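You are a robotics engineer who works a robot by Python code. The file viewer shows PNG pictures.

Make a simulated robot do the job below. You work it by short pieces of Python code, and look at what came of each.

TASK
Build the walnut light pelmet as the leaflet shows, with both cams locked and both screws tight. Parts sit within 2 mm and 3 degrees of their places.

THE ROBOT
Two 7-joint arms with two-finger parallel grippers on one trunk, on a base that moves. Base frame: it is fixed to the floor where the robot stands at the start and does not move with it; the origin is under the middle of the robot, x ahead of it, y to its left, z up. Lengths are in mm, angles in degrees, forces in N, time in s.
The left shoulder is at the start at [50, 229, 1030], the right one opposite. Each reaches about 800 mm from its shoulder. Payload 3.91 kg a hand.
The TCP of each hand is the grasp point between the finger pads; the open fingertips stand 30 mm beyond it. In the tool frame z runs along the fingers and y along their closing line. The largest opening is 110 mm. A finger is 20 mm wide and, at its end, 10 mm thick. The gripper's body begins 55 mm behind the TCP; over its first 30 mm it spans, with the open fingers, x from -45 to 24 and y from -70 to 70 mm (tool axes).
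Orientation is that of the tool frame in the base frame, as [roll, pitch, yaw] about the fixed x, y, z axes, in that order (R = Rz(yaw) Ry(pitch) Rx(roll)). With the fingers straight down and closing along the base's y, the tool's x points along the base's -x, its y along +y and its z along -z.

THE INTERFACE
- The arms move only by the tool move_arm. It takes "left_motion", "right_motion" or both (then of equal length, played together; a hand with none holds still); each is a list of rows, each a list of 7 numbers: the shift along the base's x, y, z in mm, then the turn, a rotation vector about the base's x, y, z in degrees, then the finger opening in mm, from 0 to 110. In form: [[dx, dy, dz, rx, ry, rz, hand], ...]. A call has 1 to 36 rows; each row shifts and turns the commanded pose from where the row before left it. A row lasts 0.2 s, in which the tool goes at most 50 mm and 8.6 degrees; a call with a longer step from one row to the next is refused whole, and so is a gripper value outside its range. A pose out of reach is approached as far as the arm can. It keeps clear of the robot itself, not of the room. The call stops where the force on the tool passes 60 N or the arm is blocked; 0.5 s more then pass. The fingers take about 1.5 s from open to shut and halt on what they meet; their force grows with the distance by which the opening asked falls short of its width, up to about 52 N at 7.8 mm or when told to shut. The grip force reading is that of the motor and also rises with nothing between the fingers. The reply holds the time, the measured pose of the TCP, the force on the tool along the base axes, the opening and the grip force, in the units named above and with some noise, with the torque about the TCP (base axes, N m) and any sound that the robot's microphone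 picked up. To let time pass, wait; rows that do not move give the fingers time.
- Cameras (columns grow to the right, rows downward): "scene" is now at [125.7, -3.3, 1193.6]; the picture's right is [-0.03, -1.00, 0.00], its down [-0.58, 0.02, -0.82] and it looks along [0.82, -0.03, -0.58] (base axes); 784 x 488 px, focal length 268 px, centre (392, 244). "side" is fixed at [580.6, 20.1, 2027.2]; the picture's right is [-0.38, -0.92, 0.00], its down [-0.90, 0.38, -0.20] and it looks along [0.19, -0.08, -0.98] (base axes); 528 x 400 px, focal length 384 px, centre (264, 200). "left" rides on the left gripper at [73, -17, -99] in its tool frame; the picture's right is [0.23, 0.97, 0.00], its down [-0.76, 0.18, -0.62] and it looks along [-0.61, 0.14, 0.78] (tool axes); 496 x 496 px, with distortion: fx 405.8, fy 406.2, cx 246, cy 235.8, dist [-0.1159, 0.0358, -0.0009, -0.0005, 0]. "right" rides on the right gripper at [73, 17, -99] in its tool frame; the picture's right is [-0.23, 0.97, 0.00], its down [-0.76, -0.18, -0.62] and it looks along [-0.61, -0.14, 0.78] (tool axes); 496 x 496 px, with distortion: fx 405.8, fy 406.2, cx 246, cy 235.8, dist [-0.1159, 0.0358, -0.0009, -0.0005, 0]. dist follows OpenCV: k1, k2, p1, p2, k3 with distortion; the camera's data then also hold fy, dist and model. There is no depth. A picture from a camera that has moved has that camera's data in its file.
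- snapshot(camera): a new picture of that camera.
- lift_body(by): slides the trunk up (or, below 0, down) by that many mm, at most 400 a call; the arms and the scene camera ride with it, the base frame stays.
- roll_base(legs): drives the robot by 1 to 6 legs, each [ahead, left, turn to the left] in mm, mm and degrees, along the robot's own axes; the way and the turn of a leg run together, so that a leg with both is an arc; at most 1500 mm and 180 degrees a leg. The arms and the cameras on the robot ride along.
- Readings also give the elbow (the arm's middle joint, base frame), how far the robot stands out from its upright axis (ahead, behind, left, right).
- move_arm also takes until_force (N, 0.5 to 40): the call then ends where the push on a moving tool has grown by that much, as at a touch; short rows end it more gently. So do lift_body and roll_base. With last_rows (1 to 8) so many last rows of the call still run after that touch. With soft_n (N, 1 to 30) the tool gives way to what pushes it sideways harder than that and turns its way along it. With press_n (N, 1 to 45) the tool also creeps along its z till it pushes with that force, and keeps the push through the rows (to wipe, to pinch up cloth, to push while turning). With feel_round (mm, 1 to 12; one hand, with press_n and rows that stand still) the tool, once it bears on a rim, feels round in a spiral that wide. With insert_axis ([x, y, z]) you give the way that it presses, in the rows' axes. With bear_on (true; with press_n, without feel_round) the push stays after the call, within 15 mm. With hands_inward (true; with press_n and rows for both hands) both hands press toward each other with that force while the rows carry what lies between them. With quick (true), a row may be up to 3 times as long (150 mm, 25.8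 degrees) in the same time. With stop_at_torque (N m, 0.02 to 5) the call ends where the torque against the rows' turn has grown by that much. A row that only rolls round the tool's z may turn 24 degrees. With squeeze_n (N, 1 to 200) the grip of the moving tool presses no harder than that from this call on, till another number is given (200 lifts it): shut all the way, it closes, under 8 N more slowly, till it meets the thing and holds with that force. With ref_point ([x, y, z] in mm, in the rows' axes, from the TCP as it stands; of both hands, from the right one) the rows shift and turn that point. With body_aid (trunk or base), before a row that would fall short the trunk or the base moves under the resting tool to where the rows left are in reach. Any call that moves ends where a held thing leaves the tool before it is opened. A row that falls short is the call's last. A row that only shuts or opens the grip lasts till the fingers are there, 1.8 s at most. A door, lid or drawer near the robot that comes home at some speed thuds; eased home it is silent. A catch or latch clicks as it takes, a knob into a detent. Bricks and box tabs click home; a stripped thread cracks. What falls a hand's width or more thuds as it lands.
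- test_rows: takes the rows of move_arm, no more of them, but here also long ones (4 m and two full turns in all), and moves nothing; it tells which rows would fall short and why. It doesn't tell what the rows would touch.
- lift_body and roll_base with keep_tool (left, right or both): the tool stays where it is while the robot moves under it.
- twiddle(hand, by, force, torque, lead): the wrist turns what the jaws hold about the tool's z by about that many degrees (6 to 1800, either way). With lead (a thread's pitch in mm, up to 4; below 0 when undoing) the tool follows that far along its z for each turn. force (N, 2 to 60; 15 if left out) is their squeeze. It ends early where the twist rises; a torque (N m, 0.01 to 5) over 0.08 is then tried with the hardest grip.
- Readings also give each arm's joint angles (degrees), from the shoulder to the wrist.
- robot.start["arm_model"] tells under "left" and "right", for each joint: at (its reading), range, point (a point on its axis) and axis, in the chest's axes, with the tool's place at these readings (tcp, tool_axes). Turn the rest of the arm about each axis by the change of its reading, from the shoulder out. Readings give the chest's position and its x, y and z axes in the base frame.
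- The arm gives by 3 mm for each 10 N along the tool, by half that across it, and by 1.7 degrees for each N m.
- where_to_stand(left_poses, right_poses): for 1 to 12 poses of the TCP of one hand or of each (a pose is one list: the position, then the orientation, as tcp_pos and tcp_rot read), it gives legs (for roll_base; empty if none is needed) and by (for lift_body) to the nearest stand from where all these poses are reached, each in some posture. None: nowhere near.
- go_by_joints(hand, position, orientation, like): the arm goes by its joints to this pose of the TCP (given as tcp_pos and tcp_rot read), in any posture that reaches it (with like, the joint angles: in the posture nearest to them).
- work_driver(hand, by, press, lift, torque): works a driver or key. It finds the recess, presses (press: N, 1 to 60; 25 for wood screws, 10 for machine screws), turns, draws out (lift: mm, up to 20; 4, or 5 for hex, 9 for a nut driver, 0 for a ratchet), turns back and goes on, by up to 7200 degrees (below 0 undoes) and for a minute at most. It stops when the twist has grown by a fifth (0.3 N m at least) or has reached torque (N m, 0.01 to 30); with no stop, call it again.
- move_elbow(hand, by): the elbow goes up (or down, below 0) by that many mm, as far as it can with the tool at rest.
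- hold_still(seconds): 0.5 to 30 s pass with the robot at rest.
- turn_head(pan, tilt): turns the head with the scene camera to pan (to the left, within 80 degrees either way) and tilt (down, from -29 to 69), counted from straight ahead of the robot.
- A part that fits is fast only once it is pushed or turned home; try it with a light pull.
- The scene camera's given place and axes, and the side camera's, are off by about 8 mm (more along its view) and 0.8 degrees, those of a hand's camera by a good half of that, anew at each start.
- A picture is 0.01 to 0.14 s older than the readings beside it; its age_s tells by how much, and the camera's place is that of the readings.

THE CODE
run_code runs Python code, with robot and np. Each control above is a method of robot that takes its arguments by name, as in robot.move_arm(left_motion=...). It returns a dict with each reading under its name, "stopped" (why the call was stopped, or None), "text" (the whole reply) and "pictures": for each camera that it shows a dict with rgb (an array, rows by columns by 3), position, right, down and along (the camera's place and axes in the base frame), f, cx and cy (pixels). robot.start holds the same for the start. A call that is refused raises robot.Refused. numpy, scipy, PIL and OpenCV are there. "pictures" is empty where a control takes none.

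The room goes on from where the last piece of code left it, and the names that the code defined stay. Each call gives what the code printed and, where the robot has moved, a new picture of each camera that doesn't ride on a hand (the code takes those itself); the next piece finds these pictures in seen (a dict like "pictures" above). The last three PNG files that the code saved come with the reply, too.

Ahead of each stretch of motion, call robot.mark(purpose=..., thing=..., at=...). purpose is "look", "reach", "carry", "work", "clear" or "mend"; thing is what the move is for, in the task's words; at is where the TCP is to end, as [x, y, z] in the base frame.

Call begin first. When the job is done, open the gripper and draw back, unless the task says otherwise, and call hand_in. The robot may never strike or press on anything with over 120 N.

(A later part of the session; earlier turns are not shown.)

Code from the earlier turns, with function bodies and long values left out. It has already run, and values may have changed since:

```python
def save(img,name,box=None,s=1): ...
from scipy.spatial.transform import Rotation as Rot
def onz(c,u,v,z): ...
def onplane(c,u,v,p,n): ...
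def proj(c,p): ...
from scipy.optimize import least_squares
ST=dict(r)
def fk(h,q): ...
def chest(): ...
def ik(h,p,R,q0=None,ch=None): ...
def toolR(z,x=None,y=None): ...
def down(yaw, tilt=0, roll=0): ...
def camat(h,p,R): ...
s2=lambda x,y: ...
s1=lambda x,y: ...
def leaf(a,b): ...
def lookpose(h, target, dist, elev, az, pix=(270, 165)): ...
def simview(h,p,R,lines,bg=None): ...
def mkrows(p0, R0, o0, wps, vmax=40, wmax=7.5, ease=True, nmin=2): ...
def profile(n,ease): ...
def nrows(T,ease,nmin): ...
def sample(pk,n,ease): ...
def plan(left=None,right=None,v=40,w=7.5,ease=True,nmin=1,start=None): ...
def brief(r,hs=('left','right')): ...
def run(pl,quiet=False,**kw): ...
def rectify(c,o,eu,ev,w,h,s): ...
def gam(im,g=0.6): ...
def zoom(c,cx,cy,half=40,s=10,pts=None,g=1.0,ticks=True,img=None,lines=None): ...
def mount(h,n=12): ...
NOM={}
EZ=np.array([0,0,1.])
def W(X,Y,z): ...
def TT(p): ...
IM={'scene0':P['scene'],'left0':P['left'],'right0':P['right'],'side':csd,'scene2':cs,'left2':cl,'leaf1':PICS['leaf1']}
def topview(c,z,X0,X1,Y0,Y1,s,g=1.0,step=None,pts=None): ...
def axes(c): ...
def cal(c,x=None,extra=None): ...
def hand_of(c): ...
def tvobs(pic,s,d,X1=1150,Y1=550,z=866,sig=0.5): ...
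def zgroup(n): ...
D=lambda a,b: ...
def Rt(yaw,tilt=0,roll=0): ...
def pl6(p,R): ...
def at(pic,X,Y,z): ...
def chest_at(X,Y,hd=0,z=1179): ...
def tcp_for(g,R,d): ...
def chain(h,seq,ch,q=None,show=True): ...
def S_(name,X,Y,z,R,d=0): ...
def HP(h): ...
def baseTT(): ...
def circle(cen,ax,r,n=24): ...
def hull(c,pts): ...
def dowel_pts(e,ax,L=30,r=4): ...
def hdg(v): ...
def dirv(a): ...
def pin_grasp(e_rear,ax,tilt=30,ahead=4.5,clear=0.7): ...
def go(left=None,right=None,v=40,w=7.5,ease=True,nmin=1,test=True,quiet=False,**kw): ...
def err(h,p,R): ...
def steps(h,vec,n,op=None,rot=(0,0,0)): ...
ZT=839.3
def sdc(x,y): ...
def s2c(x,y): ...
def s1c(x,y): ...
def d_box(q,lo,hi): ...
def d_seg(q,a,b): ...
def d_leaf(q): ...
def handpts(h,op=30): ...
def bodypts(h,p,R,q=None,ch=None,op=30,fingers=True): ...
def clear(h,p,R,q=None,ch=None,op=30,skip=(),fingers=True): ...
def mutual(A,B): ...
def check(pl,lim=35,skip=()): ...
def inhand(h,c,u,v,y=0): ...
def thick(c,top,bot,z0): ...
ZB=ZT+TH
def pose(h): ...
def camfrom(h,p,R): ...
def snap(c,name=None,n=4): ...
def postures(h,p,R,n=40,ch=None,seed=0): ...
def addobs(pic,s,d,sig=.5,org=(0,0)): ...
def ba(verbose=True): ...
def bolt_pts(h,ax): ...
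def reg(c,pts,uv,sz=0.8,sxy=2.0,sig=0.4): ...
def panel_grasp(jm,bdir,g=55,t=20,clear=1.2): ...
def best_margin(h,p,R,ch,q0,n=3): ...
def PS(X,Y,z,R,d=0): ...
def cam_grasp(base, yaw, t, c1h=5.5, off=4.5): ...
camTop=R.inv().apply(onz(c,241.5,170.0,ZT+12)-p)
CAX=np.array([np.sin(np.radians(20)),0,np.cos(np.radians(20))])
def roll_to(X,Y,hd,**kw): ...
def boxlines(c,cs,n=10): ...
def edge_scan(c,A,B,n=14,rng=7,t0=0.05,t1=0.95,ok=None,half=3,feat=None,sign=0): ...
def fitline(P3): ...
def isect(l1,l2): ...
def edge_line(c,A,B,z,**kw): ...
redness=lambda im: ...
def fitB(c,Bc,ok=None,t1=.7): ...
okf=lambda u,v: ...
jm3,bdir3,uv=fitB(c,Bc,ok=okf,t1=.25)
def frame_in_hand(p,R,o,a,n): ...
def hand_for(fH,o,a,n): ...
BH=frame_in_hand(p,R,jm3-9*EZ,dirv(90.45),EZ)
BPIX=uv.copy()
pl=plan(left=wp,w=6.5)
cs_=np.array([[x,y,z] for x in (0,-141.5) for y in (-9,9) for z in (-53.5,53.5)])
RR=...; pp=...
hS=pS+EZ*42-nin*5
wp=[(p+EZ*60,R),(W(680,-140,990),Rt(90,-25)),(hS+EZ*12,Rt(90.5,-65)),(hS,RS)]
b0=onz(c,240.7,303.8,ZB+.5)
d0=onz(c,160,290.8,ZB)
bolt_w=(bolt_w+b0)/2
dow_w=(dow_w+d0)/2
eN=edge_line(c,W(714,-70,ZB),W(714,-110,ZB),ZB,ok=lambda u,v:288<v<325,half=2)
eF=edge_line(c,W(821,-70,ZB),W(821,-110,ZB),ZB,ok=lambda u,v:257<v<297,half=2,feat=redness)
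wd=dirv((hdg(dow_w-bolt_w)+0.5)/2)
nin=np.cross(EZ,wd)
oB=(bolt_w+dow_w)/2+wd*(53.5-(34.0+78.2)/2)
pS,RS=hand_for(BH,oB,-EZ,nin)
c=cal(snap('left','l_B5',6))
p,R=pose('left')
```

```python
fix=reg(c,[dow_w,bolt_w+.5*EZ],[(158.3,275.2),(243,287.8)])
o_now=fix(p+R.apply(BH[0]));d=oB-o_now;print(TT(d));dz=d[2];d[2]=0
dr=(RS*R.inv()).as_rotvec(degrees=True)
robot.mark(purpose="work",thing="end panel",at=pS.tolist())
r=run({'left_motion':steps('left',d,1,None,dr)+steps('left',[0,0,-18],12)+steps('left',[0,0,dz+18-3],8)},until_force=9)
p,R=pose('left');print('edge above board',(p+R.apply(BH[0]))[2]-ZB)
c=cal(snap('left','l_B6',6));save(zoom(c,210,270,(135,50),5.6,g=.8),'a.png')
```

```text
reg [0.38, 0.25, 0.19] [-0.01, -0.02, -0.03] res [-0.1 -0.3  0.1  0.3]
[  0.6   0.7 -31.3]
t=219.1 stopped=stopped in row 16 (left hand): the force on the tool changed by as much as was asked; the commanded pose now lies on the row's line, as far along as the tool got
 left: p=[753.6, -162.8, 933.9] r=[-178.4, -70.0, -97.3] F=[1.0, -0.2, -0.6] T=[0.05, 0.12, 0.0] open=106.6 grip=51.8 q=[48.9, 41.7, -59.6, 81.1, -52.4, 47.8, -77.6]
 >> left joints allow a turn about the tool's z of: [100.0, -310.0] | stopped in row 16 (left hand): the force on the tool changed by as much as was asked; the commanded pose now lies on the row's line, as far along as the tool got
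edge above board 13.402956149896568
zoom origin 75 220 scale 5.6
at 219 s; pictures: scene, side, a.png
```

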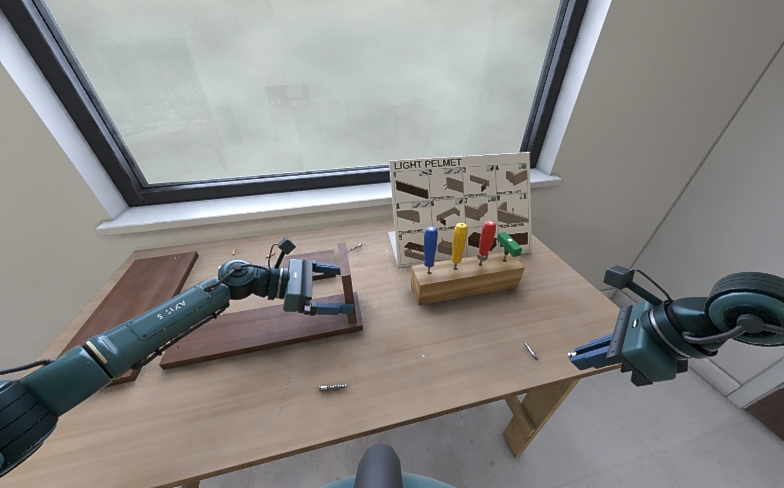

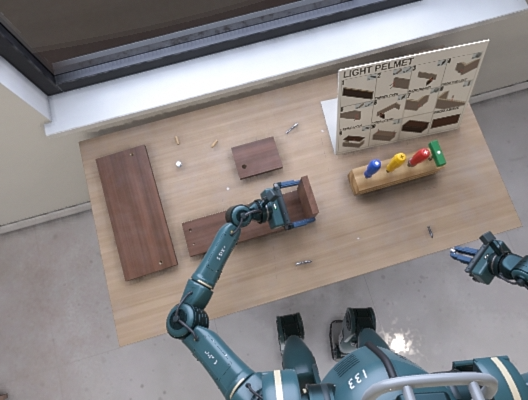

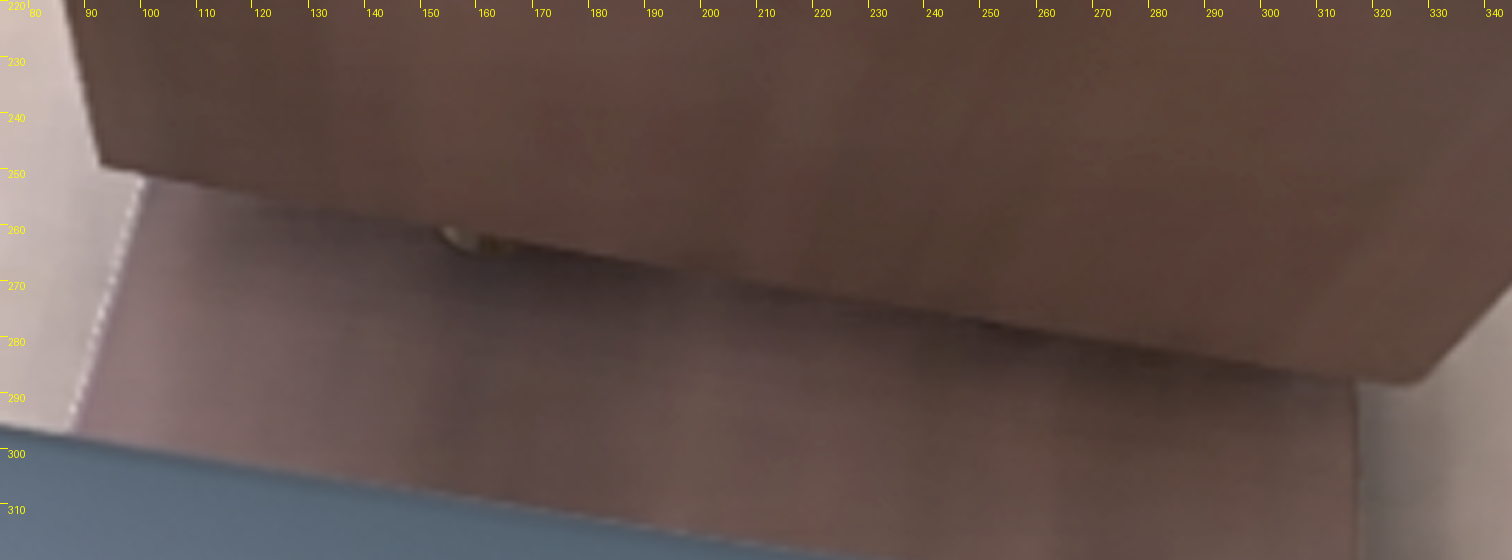

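```python
r=run({'left_motion':steps('left',[0,0,0],12)},press_n=40,insert_axis=[0,0,-1])
p,R=pose('left');o_=p+R.apply(BH[0]);print('edge above board',o_[2]-ZB,'corners',[(p+R.apply(BH[0]+BH[1].apply([0,9,s*53.5])))[2]-ZB for s in (1,-1)])
c=cal(snap('left','l_B7',6));save(zoom(c,210,270,(135,50),5.6,g=.8,pts=BPIX),'a.png')
cs3=cal(snap('scene','s_tmp',8));save(zoom(cs3,*proj(cs3,oB+30*EZ),35,14),'b.png')
```

```text
t=221.6 stopped=None
 left: p=[753.6, -162.8, 919.8] r=[-177.9, -72.1, -97.9] F=[-6.4, 5.0, 36.8] T=[-0.55, 0.49, -0.05] open=106.6 grip=52.4 q=[46.5, 39.6, -57.7, 77.3, -50.2, 49.2, -82.5]
 >> left joints allow a turn about the tool's z of: [90.0, -310.0]
edge above board 0.38987332937040264 corners [np.float64(0.3980273775933938), np.float64(-0.2412087238338927)]
zoom origin 75 220 scale 5.6
zoom origin 315 264 scale 14
at 222 s; pictures: scene, side, a.png, b.png
```

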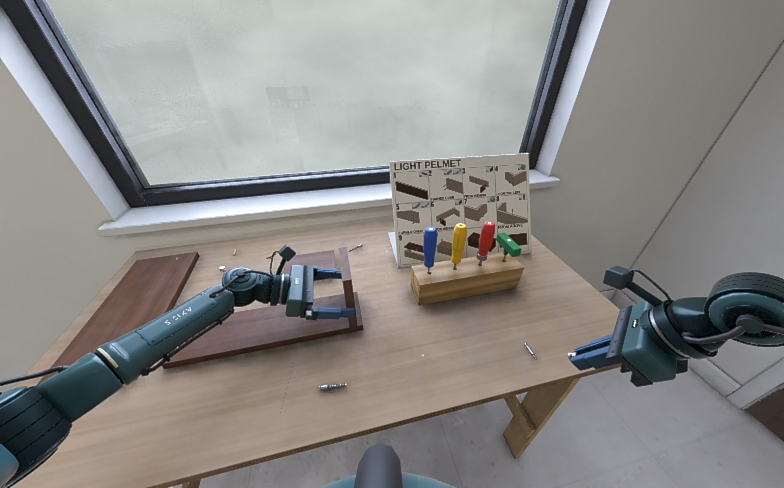

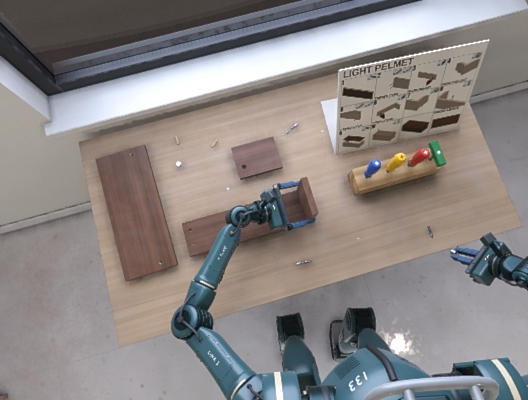

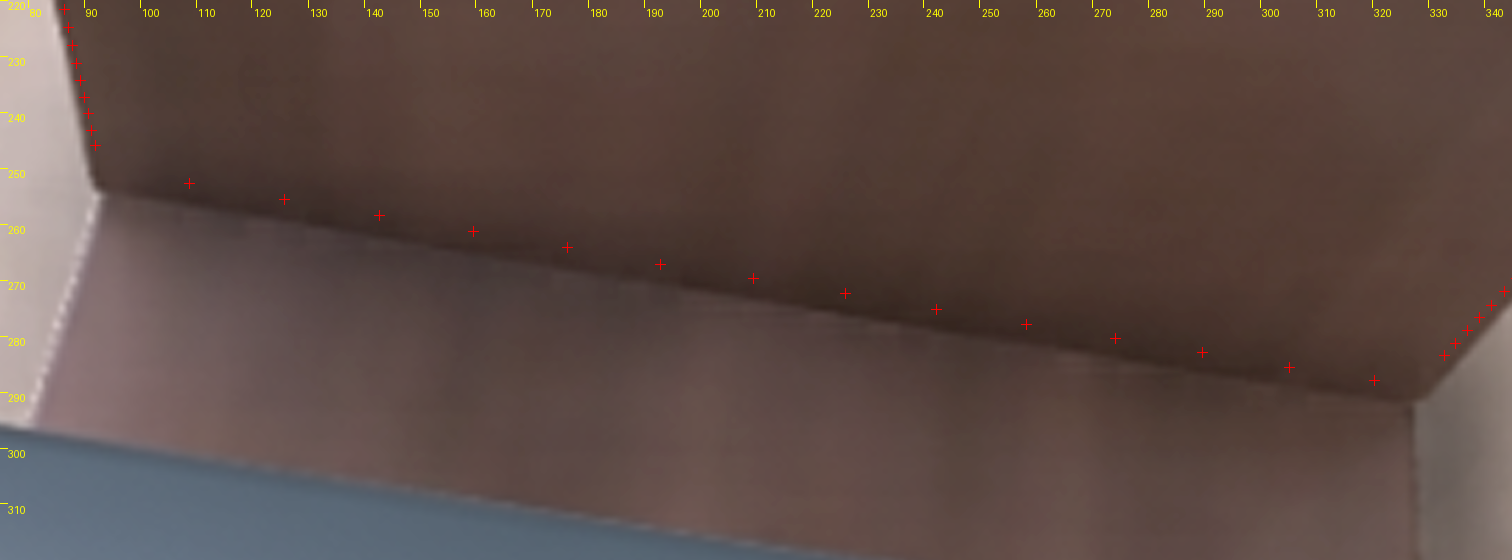

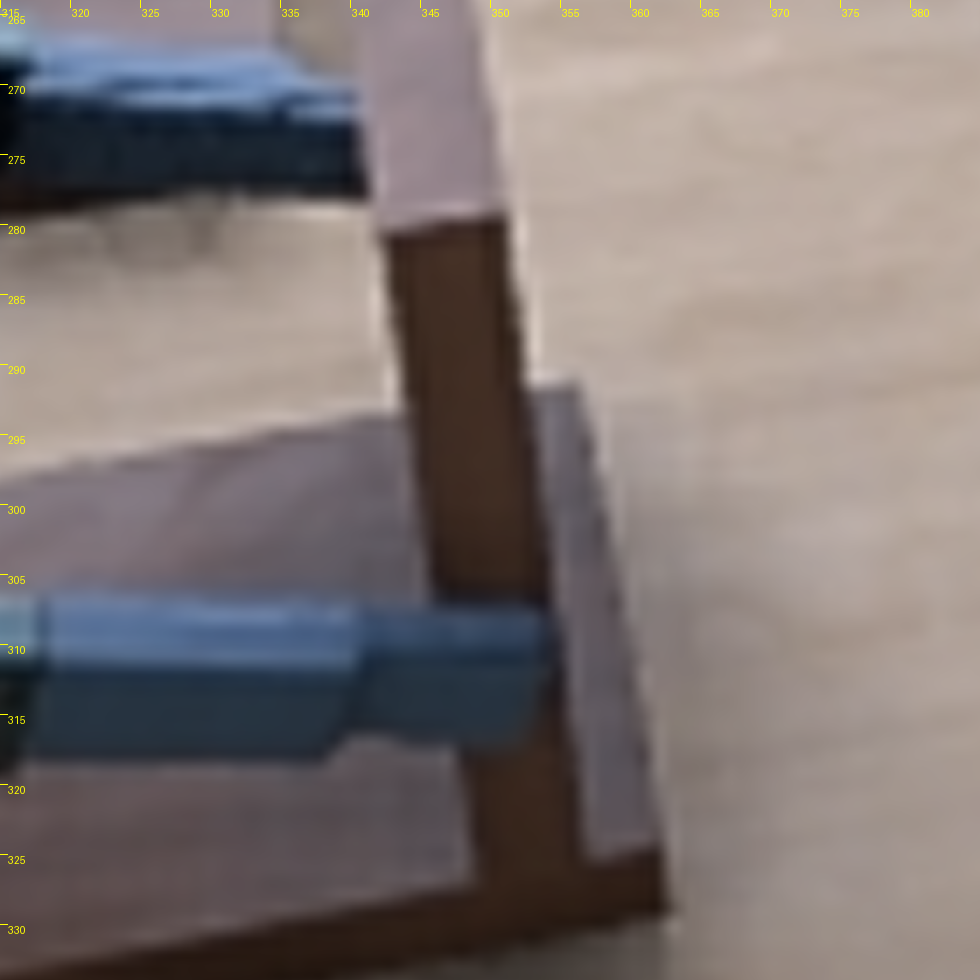

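```python
c0=cal(IM['l_pass1']);S1t=onz(c0,999/2.5-.3,340/2.5-.3,ZT+3);S1h=onz(c0,911/2.5-.3,520/2.5-.3,ZT+5);print('screw1',TT(S1t),TT(S1h),np.linalg.norm(S1t-S1h))
def p1geom(X,Y,u):
    cen=W(X,Y,ZB);cam=cen+dirv(u+90)*19.5-dirv(u)*9+EZ*24;return cen,cam
for X,Y,u in ((575,-200,45),(565,-205,42),(560,-210,40)):
    cen,cam=p1geom(X,Y,u);res=[]
    for roll in range(0,360,30):
        R_=Rot.from_rotvec(dirv(u)*roll,degrees=True)*Rt(u+180,-90);res.append(round(clear('right',cam-dirv(u)*142,R_,op=27)['table']))
    A_=cen+dirv(u)*378.5;print((X,Y,u),TT(cam),res,'far corners',TT(A_+dirv(u+90)*53.5),TT(A_-dirv(u+90)*53.5),'screw gap',(S1t-cen)@dirv(u+90)-53.5)
```

```text
screw1 [597.  -75.5 842.3] [600.5 -24.1 844.3] 51.59142626303458
(575, -200, 45) [ 554.8 -192.6  881.3] [37, 32, 34, 34, 41, 46, 37, 32, 34, 34, 41, 46] far corners [804.8 105.5 857.3] [880.5  29.8 857.3] screw gap 19.022797484321444
(565, -205, 42) [ 545.3 -196.5  881.3] [46, 44, 44, 46, 53, 54, 46, 44, 44, 46, 53, 54] far corners [810.5  88.  857.3] [882.1   8.5 857.3] screw gap 21.368154417787906
(560, -210, 40) [ 540.6 -200.8  881.3] [52, 51, 50, 53, 60, 60, 52, 51, 50, 53, 60, 60] far corners [815.6  74.3 857.3] [884.3  -7.7 857.3] screw gap 25.792000142358134
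at 222 s; pictures: none, as the robot has not moved
```

```python
r=run({'left_motion':steps('left',[0,0,0],5)},press_n=3,insert_axis=[0,0,-1])
p,R=pose('left');U0=90.5
BH2=frame_in_hand(p,R,np.r_[oB[:2],ZB],-EZ,dirv(U0))
U1=44;cen1,cam1w=p1geom(570,-202,U1)
wp=[]
for s in (0.25,0.5,0.75,1.0):
    wp.append(hand_for(BH2,np.r_[oB[:2],ZB]*(1-s)+cen1*s,-EZ,dirv(U0+(U1-U0)*s)))
pl=plan(left=wp,v=16,w=4);check(pl,40);print(robot.test_rows(**pl)['text'])
```

```text
t=222.8 stopped=None
 left: p=[753.4, -163.8, 920.9] r=[-178.6, -70.6, -97.1] F=[0.1, -0.9, 2.3] T=[-0.54, 0.19, -0.02] open=106.6 grip=52.1 q=[47.3, 40.6, -58.7, 79.2, -51.9, 48.3, -80.0]
 >> left joints allow a turn about the tool's z of: [100.0, -310.0]
16 rows; near: {} end q {'left': [53, 23, -70, 80, -54, 74, -87]}
every row is in reach
at 223 s; pictures: scene, side
```

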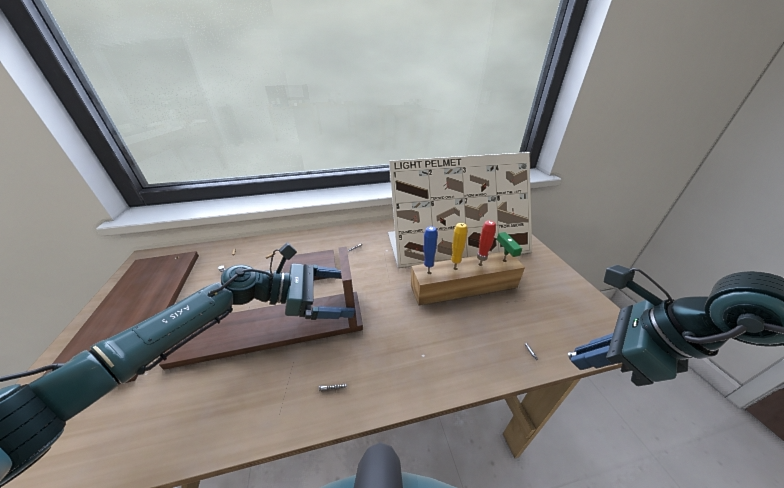

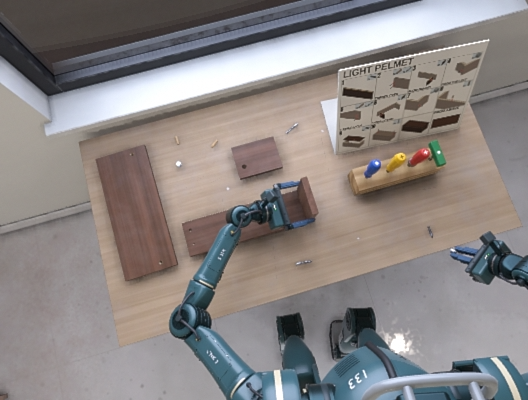

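```python
robot.mark(purpose="carry",thing="front board with end panel",at=wp[-1][0].tolist())
r=run(pl);err('left',*wp[-1])
c=cal(snap('left','l_B8',4));save(zoom(c,210,270,(135,50),5.6,g=.8,pts=BPIX),'a.png')
cs3=cal(snap('scene','s_P1',8));save(zoom(cs3,*proj(cs3,cen1+dirv(44)*120+30*EZ),(120,90),6),'b.png')
```

```text
t=226.3 stopped=None
 left: p=[565.2, -248.8, 920.2] r=[-178.6, -70.5, -143.3] F=[3.7, 1.4, 5.4] T=[-0.13, 0.35, 0.01] open=106.6 grip=51.9 q=[51.9, 23.5, -68.7, 80.6, -54.4, 73.9, -86.9]
 >> left joints allow a turn about the tool's z of: [90.0, -310.0]
left err T [1.48, 2.83, -0.01] rot [0.05, -0.13, 0.26]
zoom origin 75 220 scale 5.6
zoom origin 244 249 scale 6
at 226 s; pictures: scene, side, a.png, b.png
```

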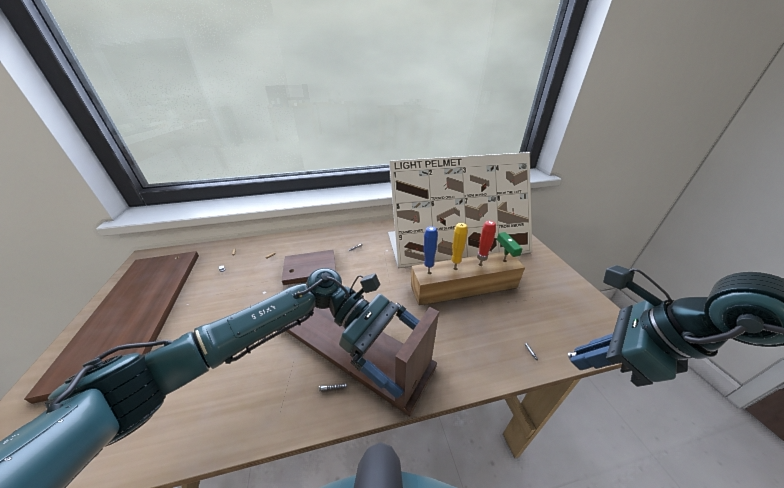

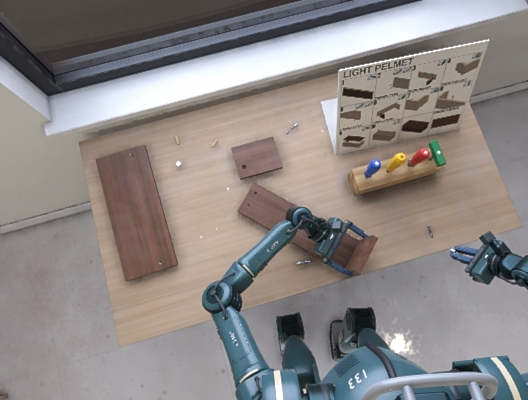

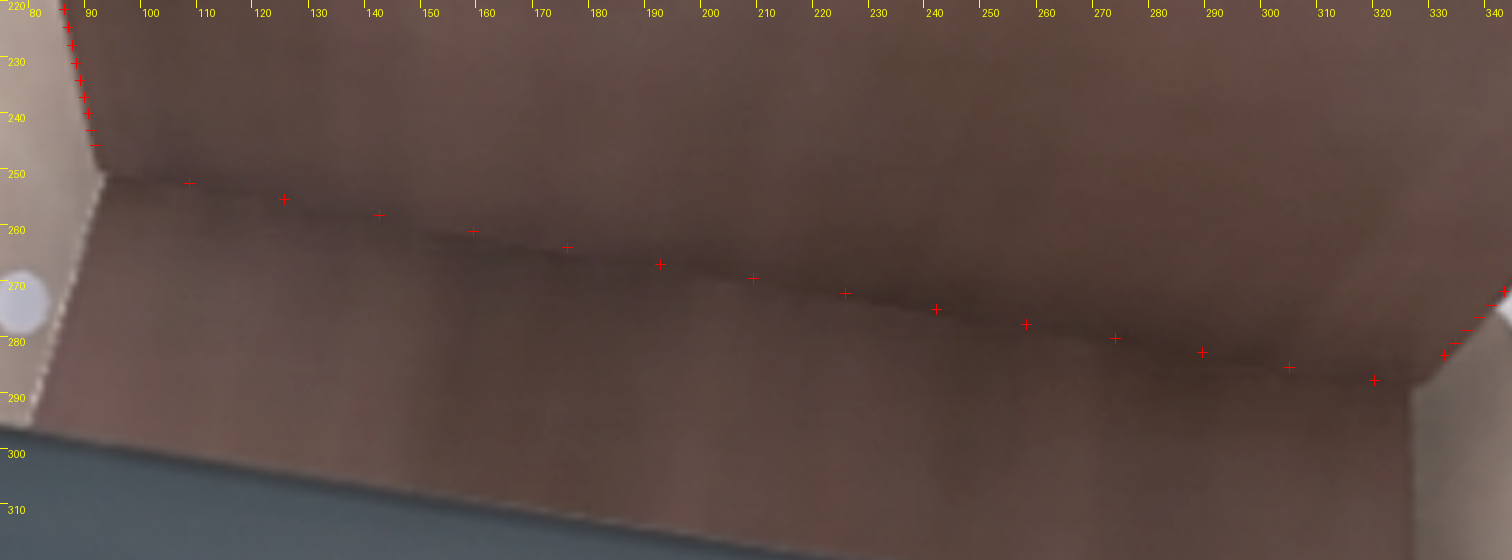

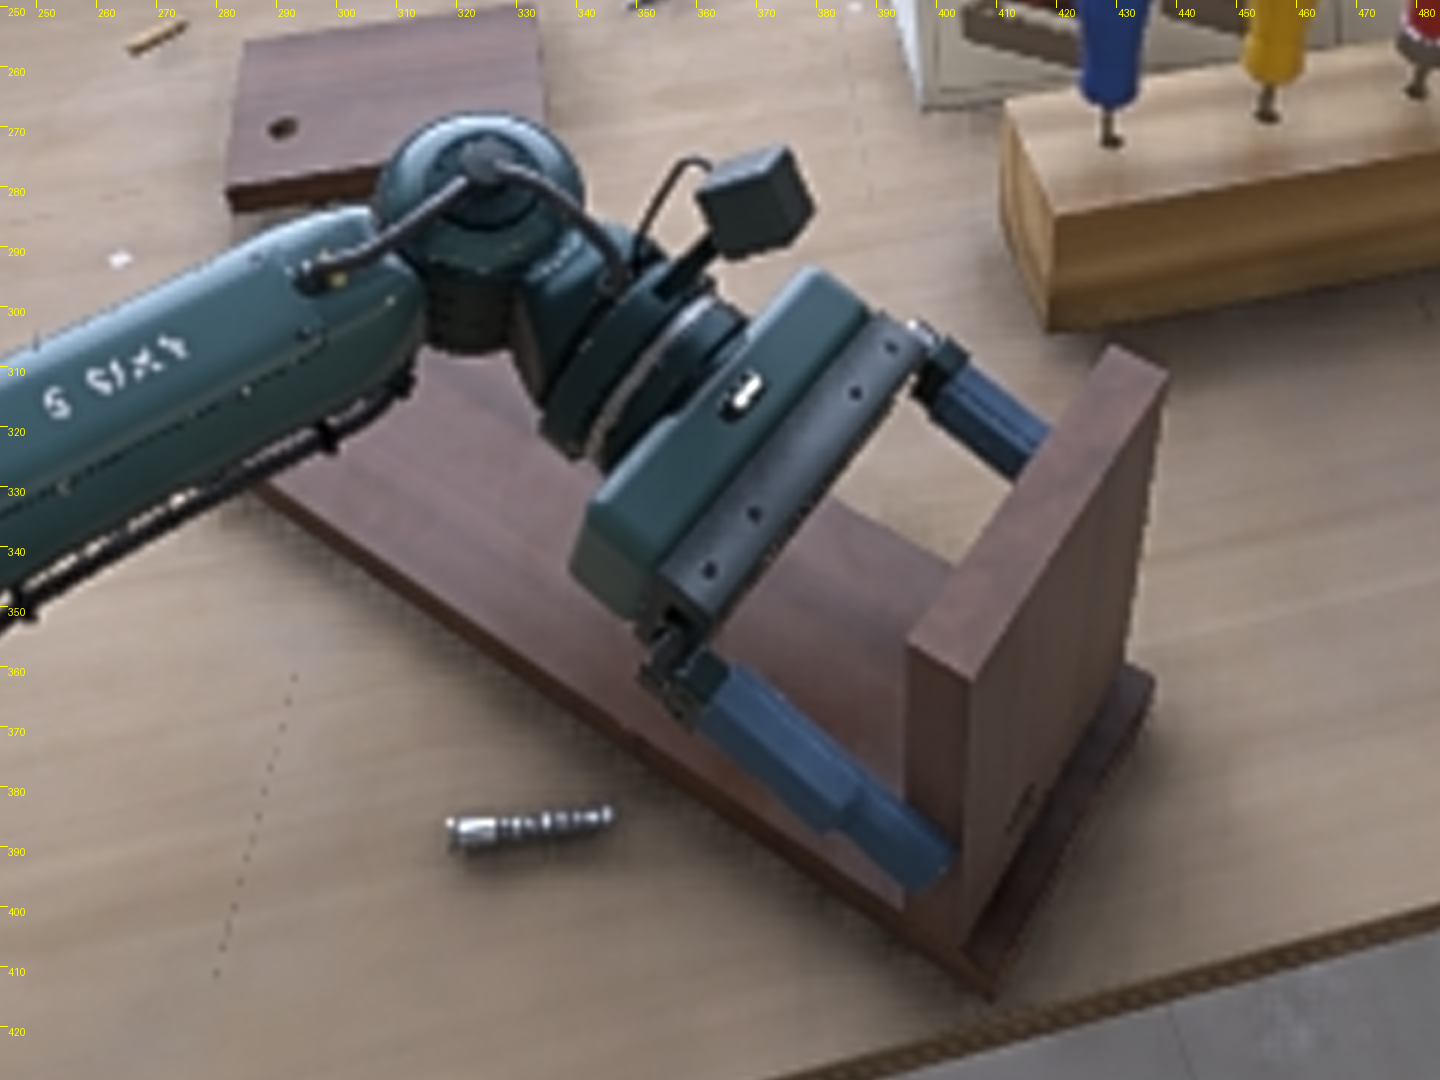

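```python
robot.mark(purpose="work",thing="end panel",at=pose('left')[0].tolist())
r=run({'left_motion':steps('left',[0,0,0],5)},press_n=22,insert_axis=[0,0,-1],bear_on=True)
pL,RL=pose('left');cen1=pL+RL.apply(BH2[0]);cen1[2]=ZB;U1=hdg(RL.apply(BH2[1].apply([0,1,0])));print(TT(cen1),U1)
cam1w=cen1+dirv(U1+90)*19.5-dirv(U1)*9+EZ*24
camBot=camTop+12*CAX
Rc=Rt(U1+180,-70);pc=cam1w-Rc.apply(camBot);hc=pc-dirv(U1)*40
p,R=pose('right');print(ST['right_joint angles'])
wp=[(hc-dirv(U1)*60+EZ*30,Rt(U1+180,-55)),(hc,Rc)]
pl=plan(right=wp+[(pc,Rc)]);check(pl,50);print(robot.test_rows(**pl)['text'])
```

```text
t=227.5 stopped=None
 left: p=[565.2, -248.6, 920.0] r=[-178.1, -70.6, -143.7] F=[3.3, 4.7, 20.5] T=[0.08, 0.36, 0.03] open=106.6 grip=52.1 q=[51.8, 23.4, -68.6, 80.3, -54.3, 74.1, -87.2]
 >> left joints allow a turn about the tool's z of: [90.0, -310.0]
[ 571.8 -199.7  857.3] 44.32053833329121
[76.0, 96.5, -87.4, 131.1, -91.2, 56.1, -12.2]
10 rows; near: {('right', 'table'): (25, 10), 'arms': (25, 10)} end q {'right': [-14, 44, -29, 132, -133, 24, -20]}
right hand would fall short: row 4, 5, 6 (row 4: joint 4 at its end (1 is at the shoulder); short by 9.0 mm and 1.0 degrees; another posture of the arm reaches the last pose; with body_aid the robot looks for a place from which the rows are in reach)
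at 228 s; pictures: scene, side
```

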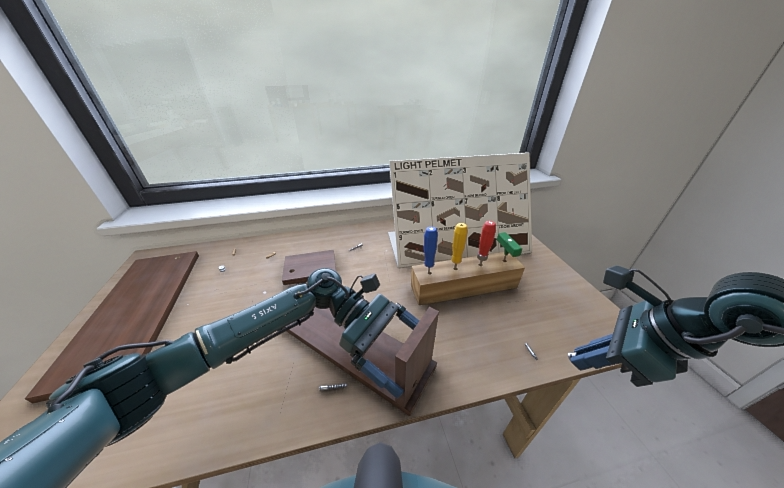

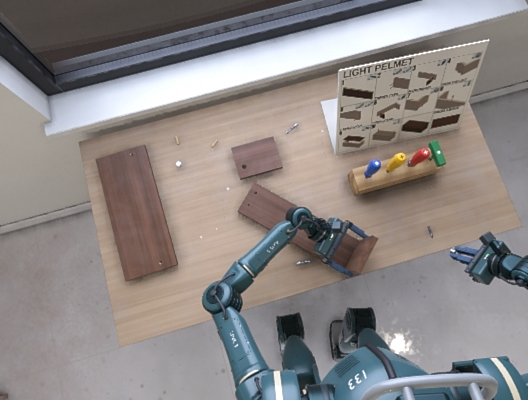

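```python
def trace(pl,h,every=1):
    p_,R_=pose(h);q=np.array(ST[h+'_joint angles']);cp,cR=chest()
    for i,row in enumerate(pl[h+'_motion']):
        p_=p_+row[:3];R_=Rot.from_rotvec(row[3:6],degrees=True)*R_;q,e=ik(h,p_,R_,q)
        if i%every==0 or i==len(pl[h+'_motion'])-1: print(i+1,round(e,1),np.round(q).astype(int),'elbow',np.round(TT(cR@fk(h,q)[2][3]+cp)).astype(int))
wp=[(W(520,-380,915),Rt(U1+180,-60)),(W(510,-300,895),Rc),(hc,Rc)]
pl=plan(right=wp+[(pc,Rc)]);check(pl,50);print(robot.test_rows(**pl)['text']);trace(pl,'right')
```

```text
12 rows; near: {('right', 'table'): (25, 12), 'arms': (25, 12)} end q {'right': [-2, 55, -45, 132, 22, -16, -168]}
every row is in reach
1 0.0 [ 76  97 -88 131 -91  53 -13] elbow [ 154 -615 1186]
2 0.0 [ 74  97 -91 132 -90  46 -16] elbow [ 151 -614 1186]
3 0.0 [ 73  97 -94 132 -89  36 -21] elbow [ 150 -614 1186]
4 0.0 [ 71  97 -98 131 -84  26 -29] elbow [ 155 -615 1184]
5 0.0 [  70   95 -103  130  -73   17  -44] elbow [ 163 -617 1179]
6 0.0 [  73   92 -111  128  -38   10  -83] elbow [ 177 -620 1171]
7 0.0 [  43   87  -87  129   23    6 -148] elbow [ 194 -621 1157]
8 0.0 [  -4   79  -42  130   28    3 -161] elbow [ 181 -611 1106]
9 0.0 [ -10   70  -38  132   24   -3 -164] elbow [ 169 -594 1062]
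10 0.0 [ -11   62  -39  134   20  -10 -166] elbow [ 162 -574 1025]
11 0.0 [  -5   57  -44  132   22  -14 -167] elbow [ 180 -562 1001]
12 0.0 [  -2   55  -45  132   22  -16 -168] elbow [ 188 -556  991]
at 228 s; pictures: scene, side
```

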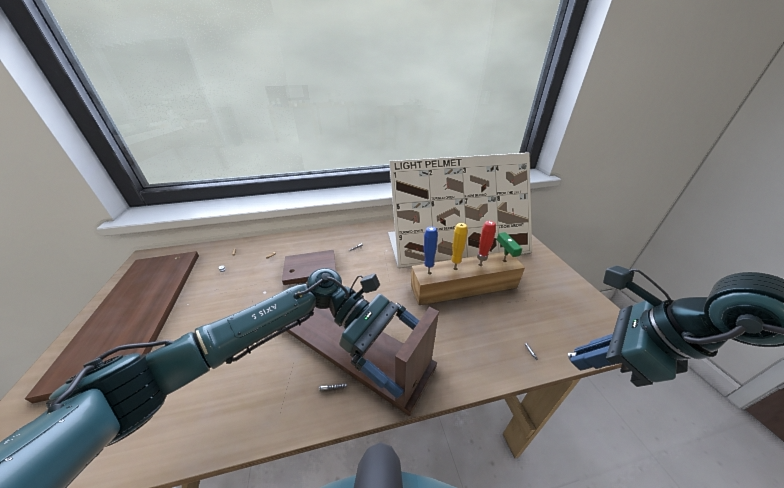

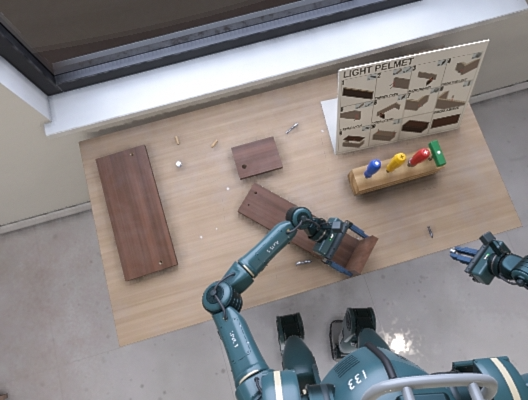

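```python
for name,wp in {'a':[(W(515,-330,915),Rt(U1+180,-35)),(hc+EZ*5,Rt(U1+180,-55)),(hc,Rc)],
                'b':[(W(520,-300,905),Rt(U1+180,-40)),(hc,Rc)],
                'c':[(W(520,-300,910),Rt(U1+165,-45)),(hc,Rc)]}.items():
    pl=plan(right=wp+[(pc,Rc)]);print(name);check(pl,40);print(robot.test_rows(**pl)['text']);trace(pl,'right',2)
```

```text
a
12 rows; near: {('right', 'table'): (25, 12), 'arms': (25, 12)} end q {'right': [-1, 56, -47, 132, -162, 16, 17]}
every row is in reach
1 0.0 [ 76  96 -88 132 -92  55 -11] elbow [ 160 -616 1185]
3 0.0 [  72   89  -91  136 -103   47   -2] elbow [ 193 -622 1173]
5 0.0 [  67   79  -94  138 -121   41   12] elbow [ 243 -621 1149]
7 0.0 [  48   74  -90  141 -157   29   36] elbow [ 249 -615 1112]
9 0.0 [  -3   66  -46  137 -164   18   24] elbow [ 183 -587 1041]
11 0.0 [  -3   58  -45  132 -162   14   17] elbow [ 184 -565 1004]
12 0.0 [  -1   56  -47  132 -162   16   17] elbow [ 193 -560  995]
b
12 rows; near: {('right', 'table'): (25, 12), 'arms': (25, 12)} end q {'right': [-1, 56, -47, 132, -162, 16, 17]}
every row is in reach
1 0.0 [ 75  96 -88 132 -92  54 -11] elbow [ 160 -616 1185]
3 0.0 [  72   90  -92  136 -104   45   -1] elbow [ 190 -621 1174]
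5 0.0 [  66   79  -94  138 -124   38   15] elbow [ 242 -621 1147]
7 0.0 [  52   76  -92  139 -150   27   31] elbow [ 247 -617 1122]
9 0.0 [   1   69  -48  136 -164   16   27] elbow [ 189 -595 1056]
11 0.0 [  -3   58  -45  132 -162   14   17] elbow [ 184 -565 1004]
12 0.0 [  -1   56  -47  132 -162   16   17] elbow [ 193 -559  995]
c
12 rows; near: {('right', 'table'): (25, 12), 'arms': (25, 12)} end q {'right': [-1, 56, -47, 132, -162, 16, 17]}
every row is in reach
1 0.0 [ 75  96 -88 132 -93  54 -10] elbow [ 158 -616 1185]
3 0.0 [  72   91  -93  139 -112   43   10] elbow [ 183 -621 1176]
5 0.0 [  62   80  -94  143 -148   40   43] elbow [ 236 -621 1144]
7 0.0 [  15   72  -56  142 -164   35   41] elbow [ 212 -605 1077]
9 0.0 [ -10   65  -38  137 -164   18   24] elbow [ 168 -582 1038]
11 0.0 [  -3   58  -45  132 -162   14   17] elbow [ 184 -565 1004]
12 0.0 [  -1   56  -47  132 -162   16   17] elbow [ 193 -560  995]
at 228 s; pictures: scene, side
```

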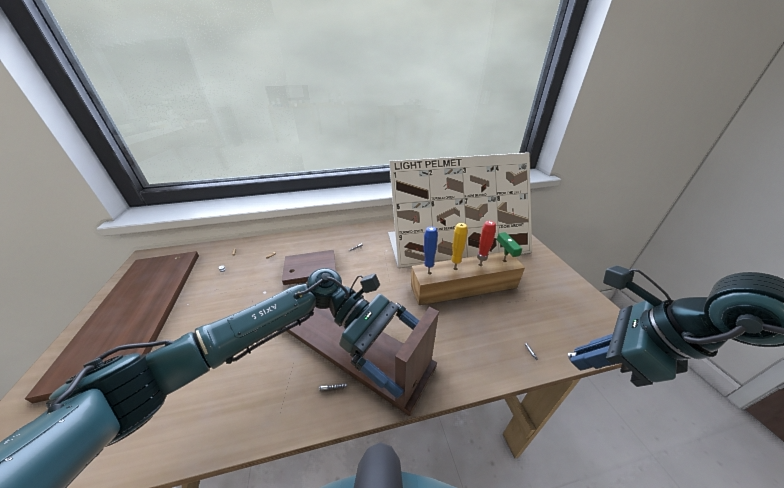

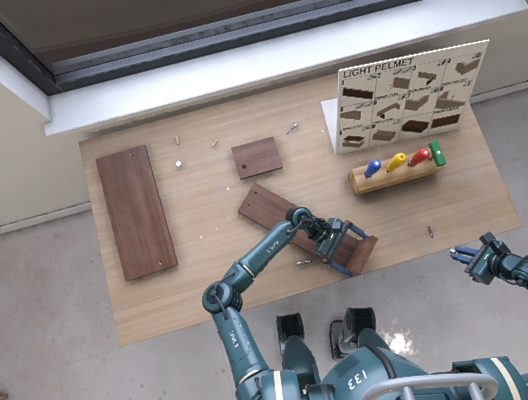

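```python
robot.mark(purpose="carry",thing="cam",at=pc.tolist())
go(right=[(W(520,-300,905),Rt(U1+180,-40)),(hc,Rc)],v=35,w=6);err('right',hc,Rc)
c=cal(snap('right','r_camh1',6));p,R=pose('right')
save(zoom(c,245,120,(70,75),7,lines=[proj(c,circle(cam1w,dirv(U1),7.5))],g=.7),'a.png');save(gam(c['rgb'],.8),'b.png',(0,0,496,360),2.5)
```

```text
t=230.7 stopped=None
 right: p=[464.5, -301.6, 888.1] r=[179.4, -69.8, 38.4] F=[-0.9, -0.2, 0.5] T=[0.0, 0.02, 0.01] open=12.6 grip=25.8 q=[-11.2, 63.3, -40.0, 134.2, -165.0, 9.0, 19.7]
 >> right joints allow a turn about the tool's z of: [240.0, -190.0]
right err T [-1.13, -0.31, 0.48] rot [-0.32, 0.05, 0.06]
zoom origin 175 45 scale 7
at 231 s; pictures: scene, side, a.png, b.png
```

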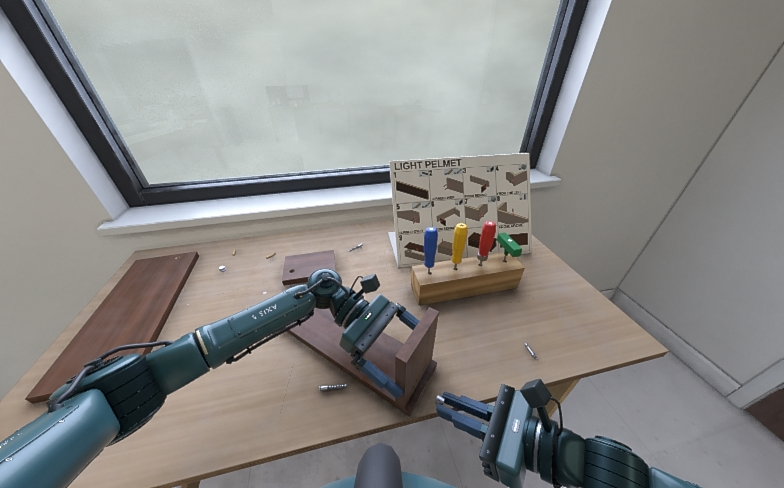

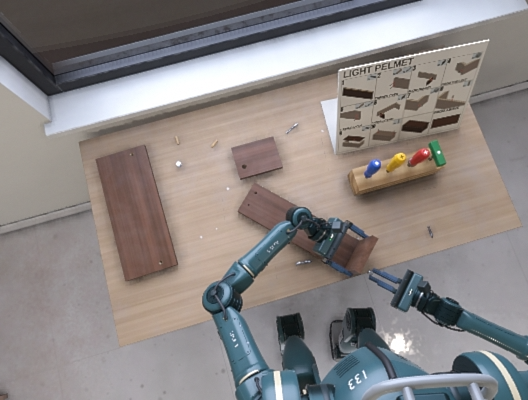

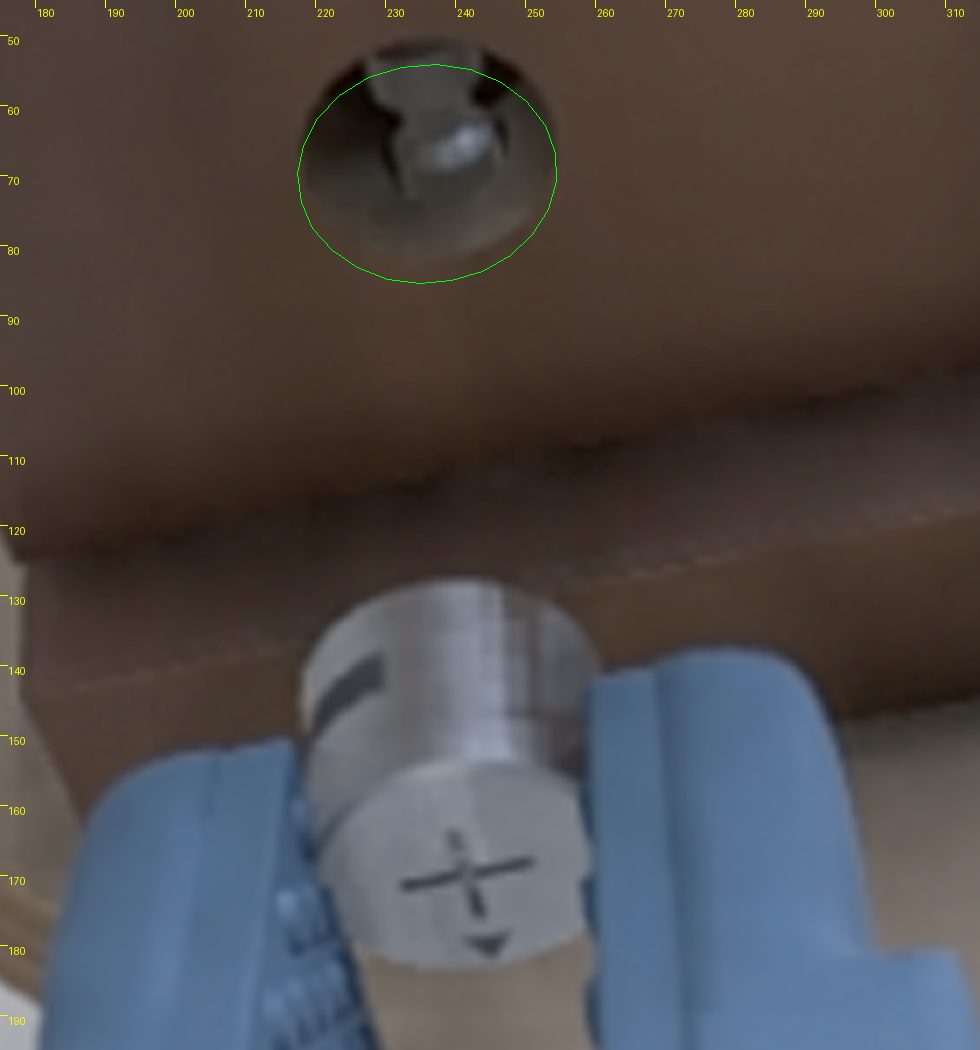

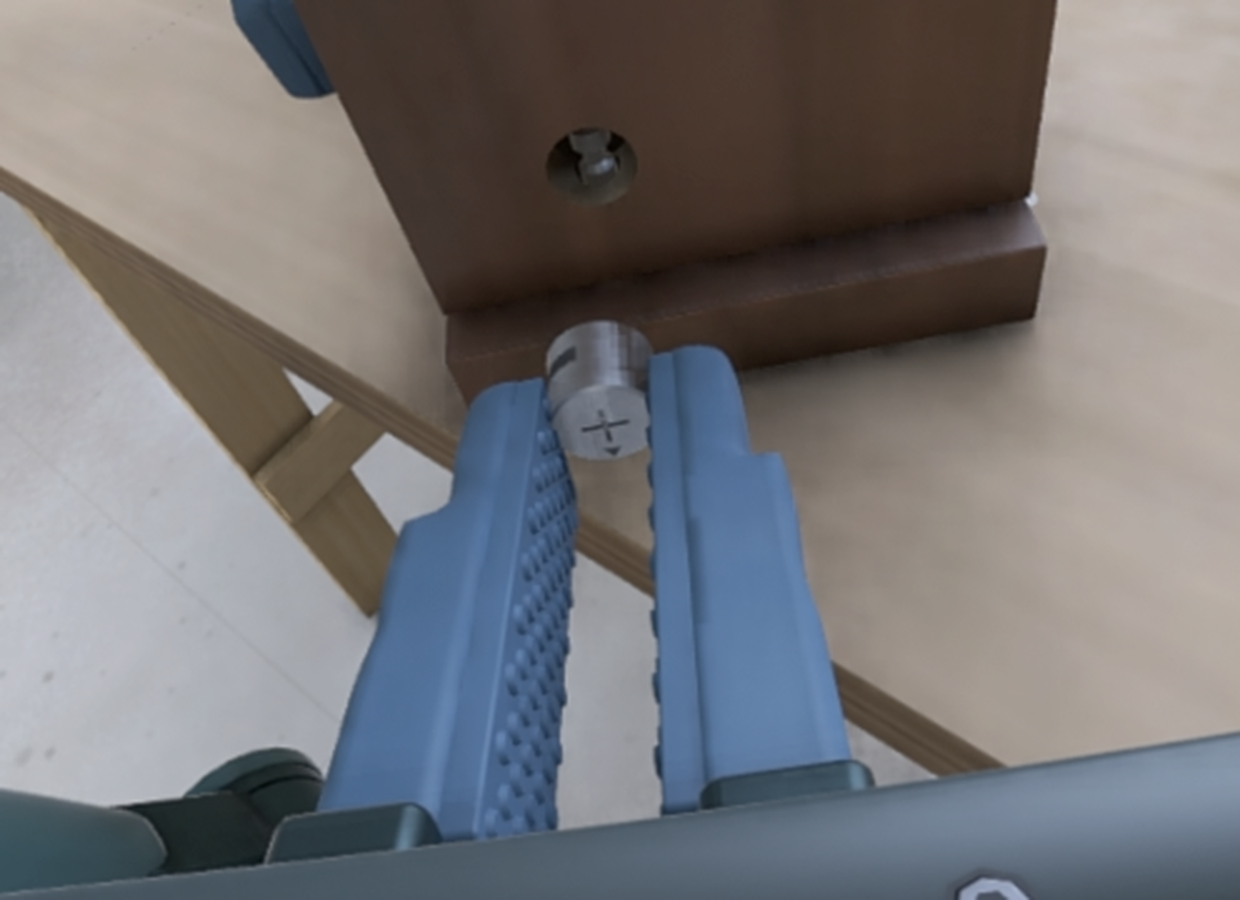

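```python
save(np.hstack([zoom(c,236,66,(24,30),12,g=.55),zoom(c,180,135,(14,30),12,g=.55),zoom(c,412,103,(16,30),12,g=.55)]),'a.png')
```

```text
zoom origin 212 36 scale 12
zoom origin 166 105 scale 12
zoom origin 396 73 scale 12
at 231 s; pictures: a.png
```

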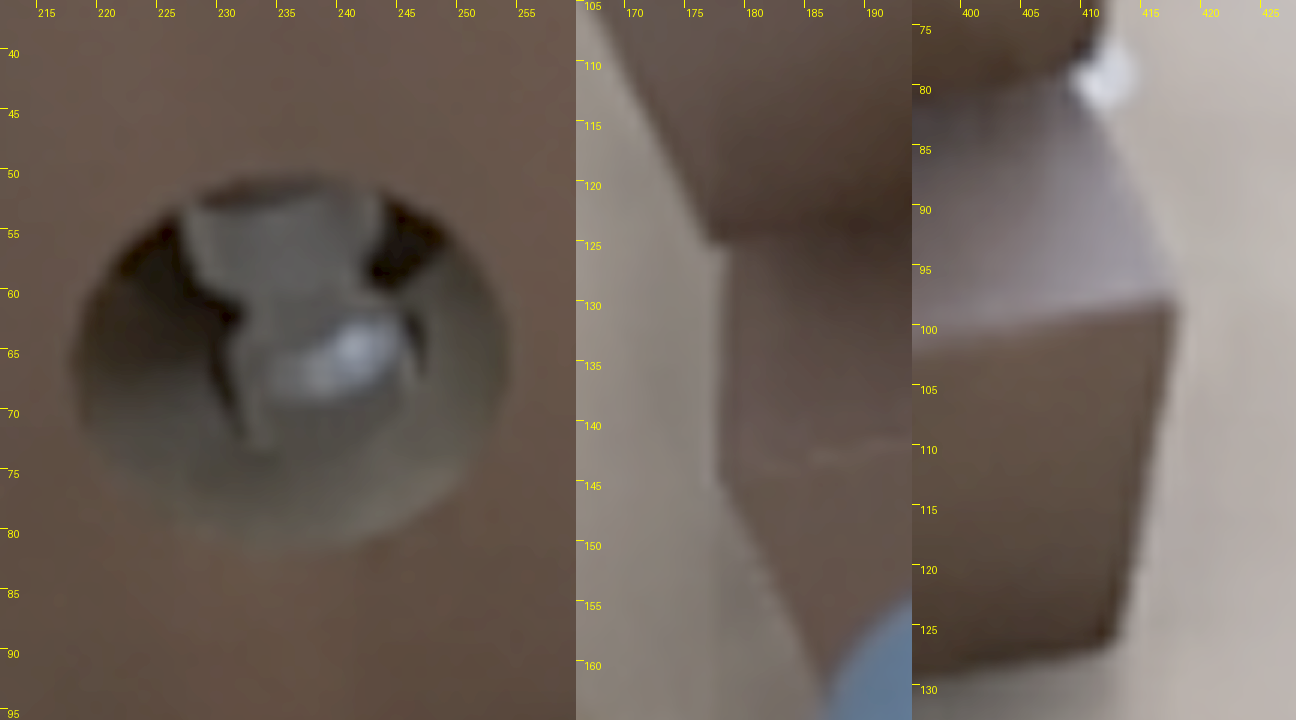

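```python
def asm(x,loc):   # loc: (along u from the panel's middle, toward the bottom edge, above the front's inner face)
    cen=W(x[0],x[1],ZB+x[3]);loc=np.atleast_2d(loc);return np.squeeze(cen+np.outer(loc[:,0],dirv(x[2]))+np.outer(loc[:,1],dirv(x[2]+90))+np.outer(loc[:,2],EZ))
def fit_end(c,obs,x0,hole_uv=None,sg=1):
    loc=np.array([o[0] for o in obs],float);uv=np.array([o[1] for o in obs],float)
    def f(x):
        r=((proj(c,asm(x,loc))-uv)/.7).ravel()
        if hole_uv is not None: r=np.r_[r,(proj(c,asm(x,[-9,sg*19.5,x[4]]))-hole_uv)/.4]
        return np.r_[r,x[3]/.8,(x[4]-24)/.7]
    s=least_squares(f,np.r_[x0,0,24.]);print('fit',np.round(s.x,2).tolist(),'res',np.round(s.fun,1).tolist());return s.x
x=fit_end(c,[((-9,53.5,0),(177.8,126.3)),((-9,-53.5,0),(410.5,79)),((-21,53.5,0),(177.6,145)),((-21,-53.5,0),(418.6,97.7)),((-21,-53.5,-18),(413.3,127))],np.r_[TT(cen1)[:2],U1],(236.2,66.1))
hole=onplane(c,236.2,66.1,asm(x,[-9,0,0]),dirv(x[2]));U1=x[2];print('hole',TT(hole))
cn=cal(NOM['right']);save(zoom(c,241,155,(35,35),12,lines=[proj(cn,circle(camTop,CAX,7.35)),proj(cn,circle(camBot,CAX,7.35))],g=.8),'a.png')
print('cam now',TT(p+R.apply(camBot)),'axis',TT(R.apply(CAX))*100)
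```

```text
fit [573.66, -198.32, 45.01, -0.14, 24.61] res [-0.6, 0.0, -0.5, 0.3, -1.1, 0.0, 0.1, -0.8, -0.2, 0.6, 1.2, -0.1, -0.2, 0.9]
hole [ 553.4 -190.8  881.8]
zoom origin 206 120 scale 12
cam now [ 521.9 -220.3  881.6] axis [71.5 69.9 -0.4]
at 231 s; pictures: a.png
```

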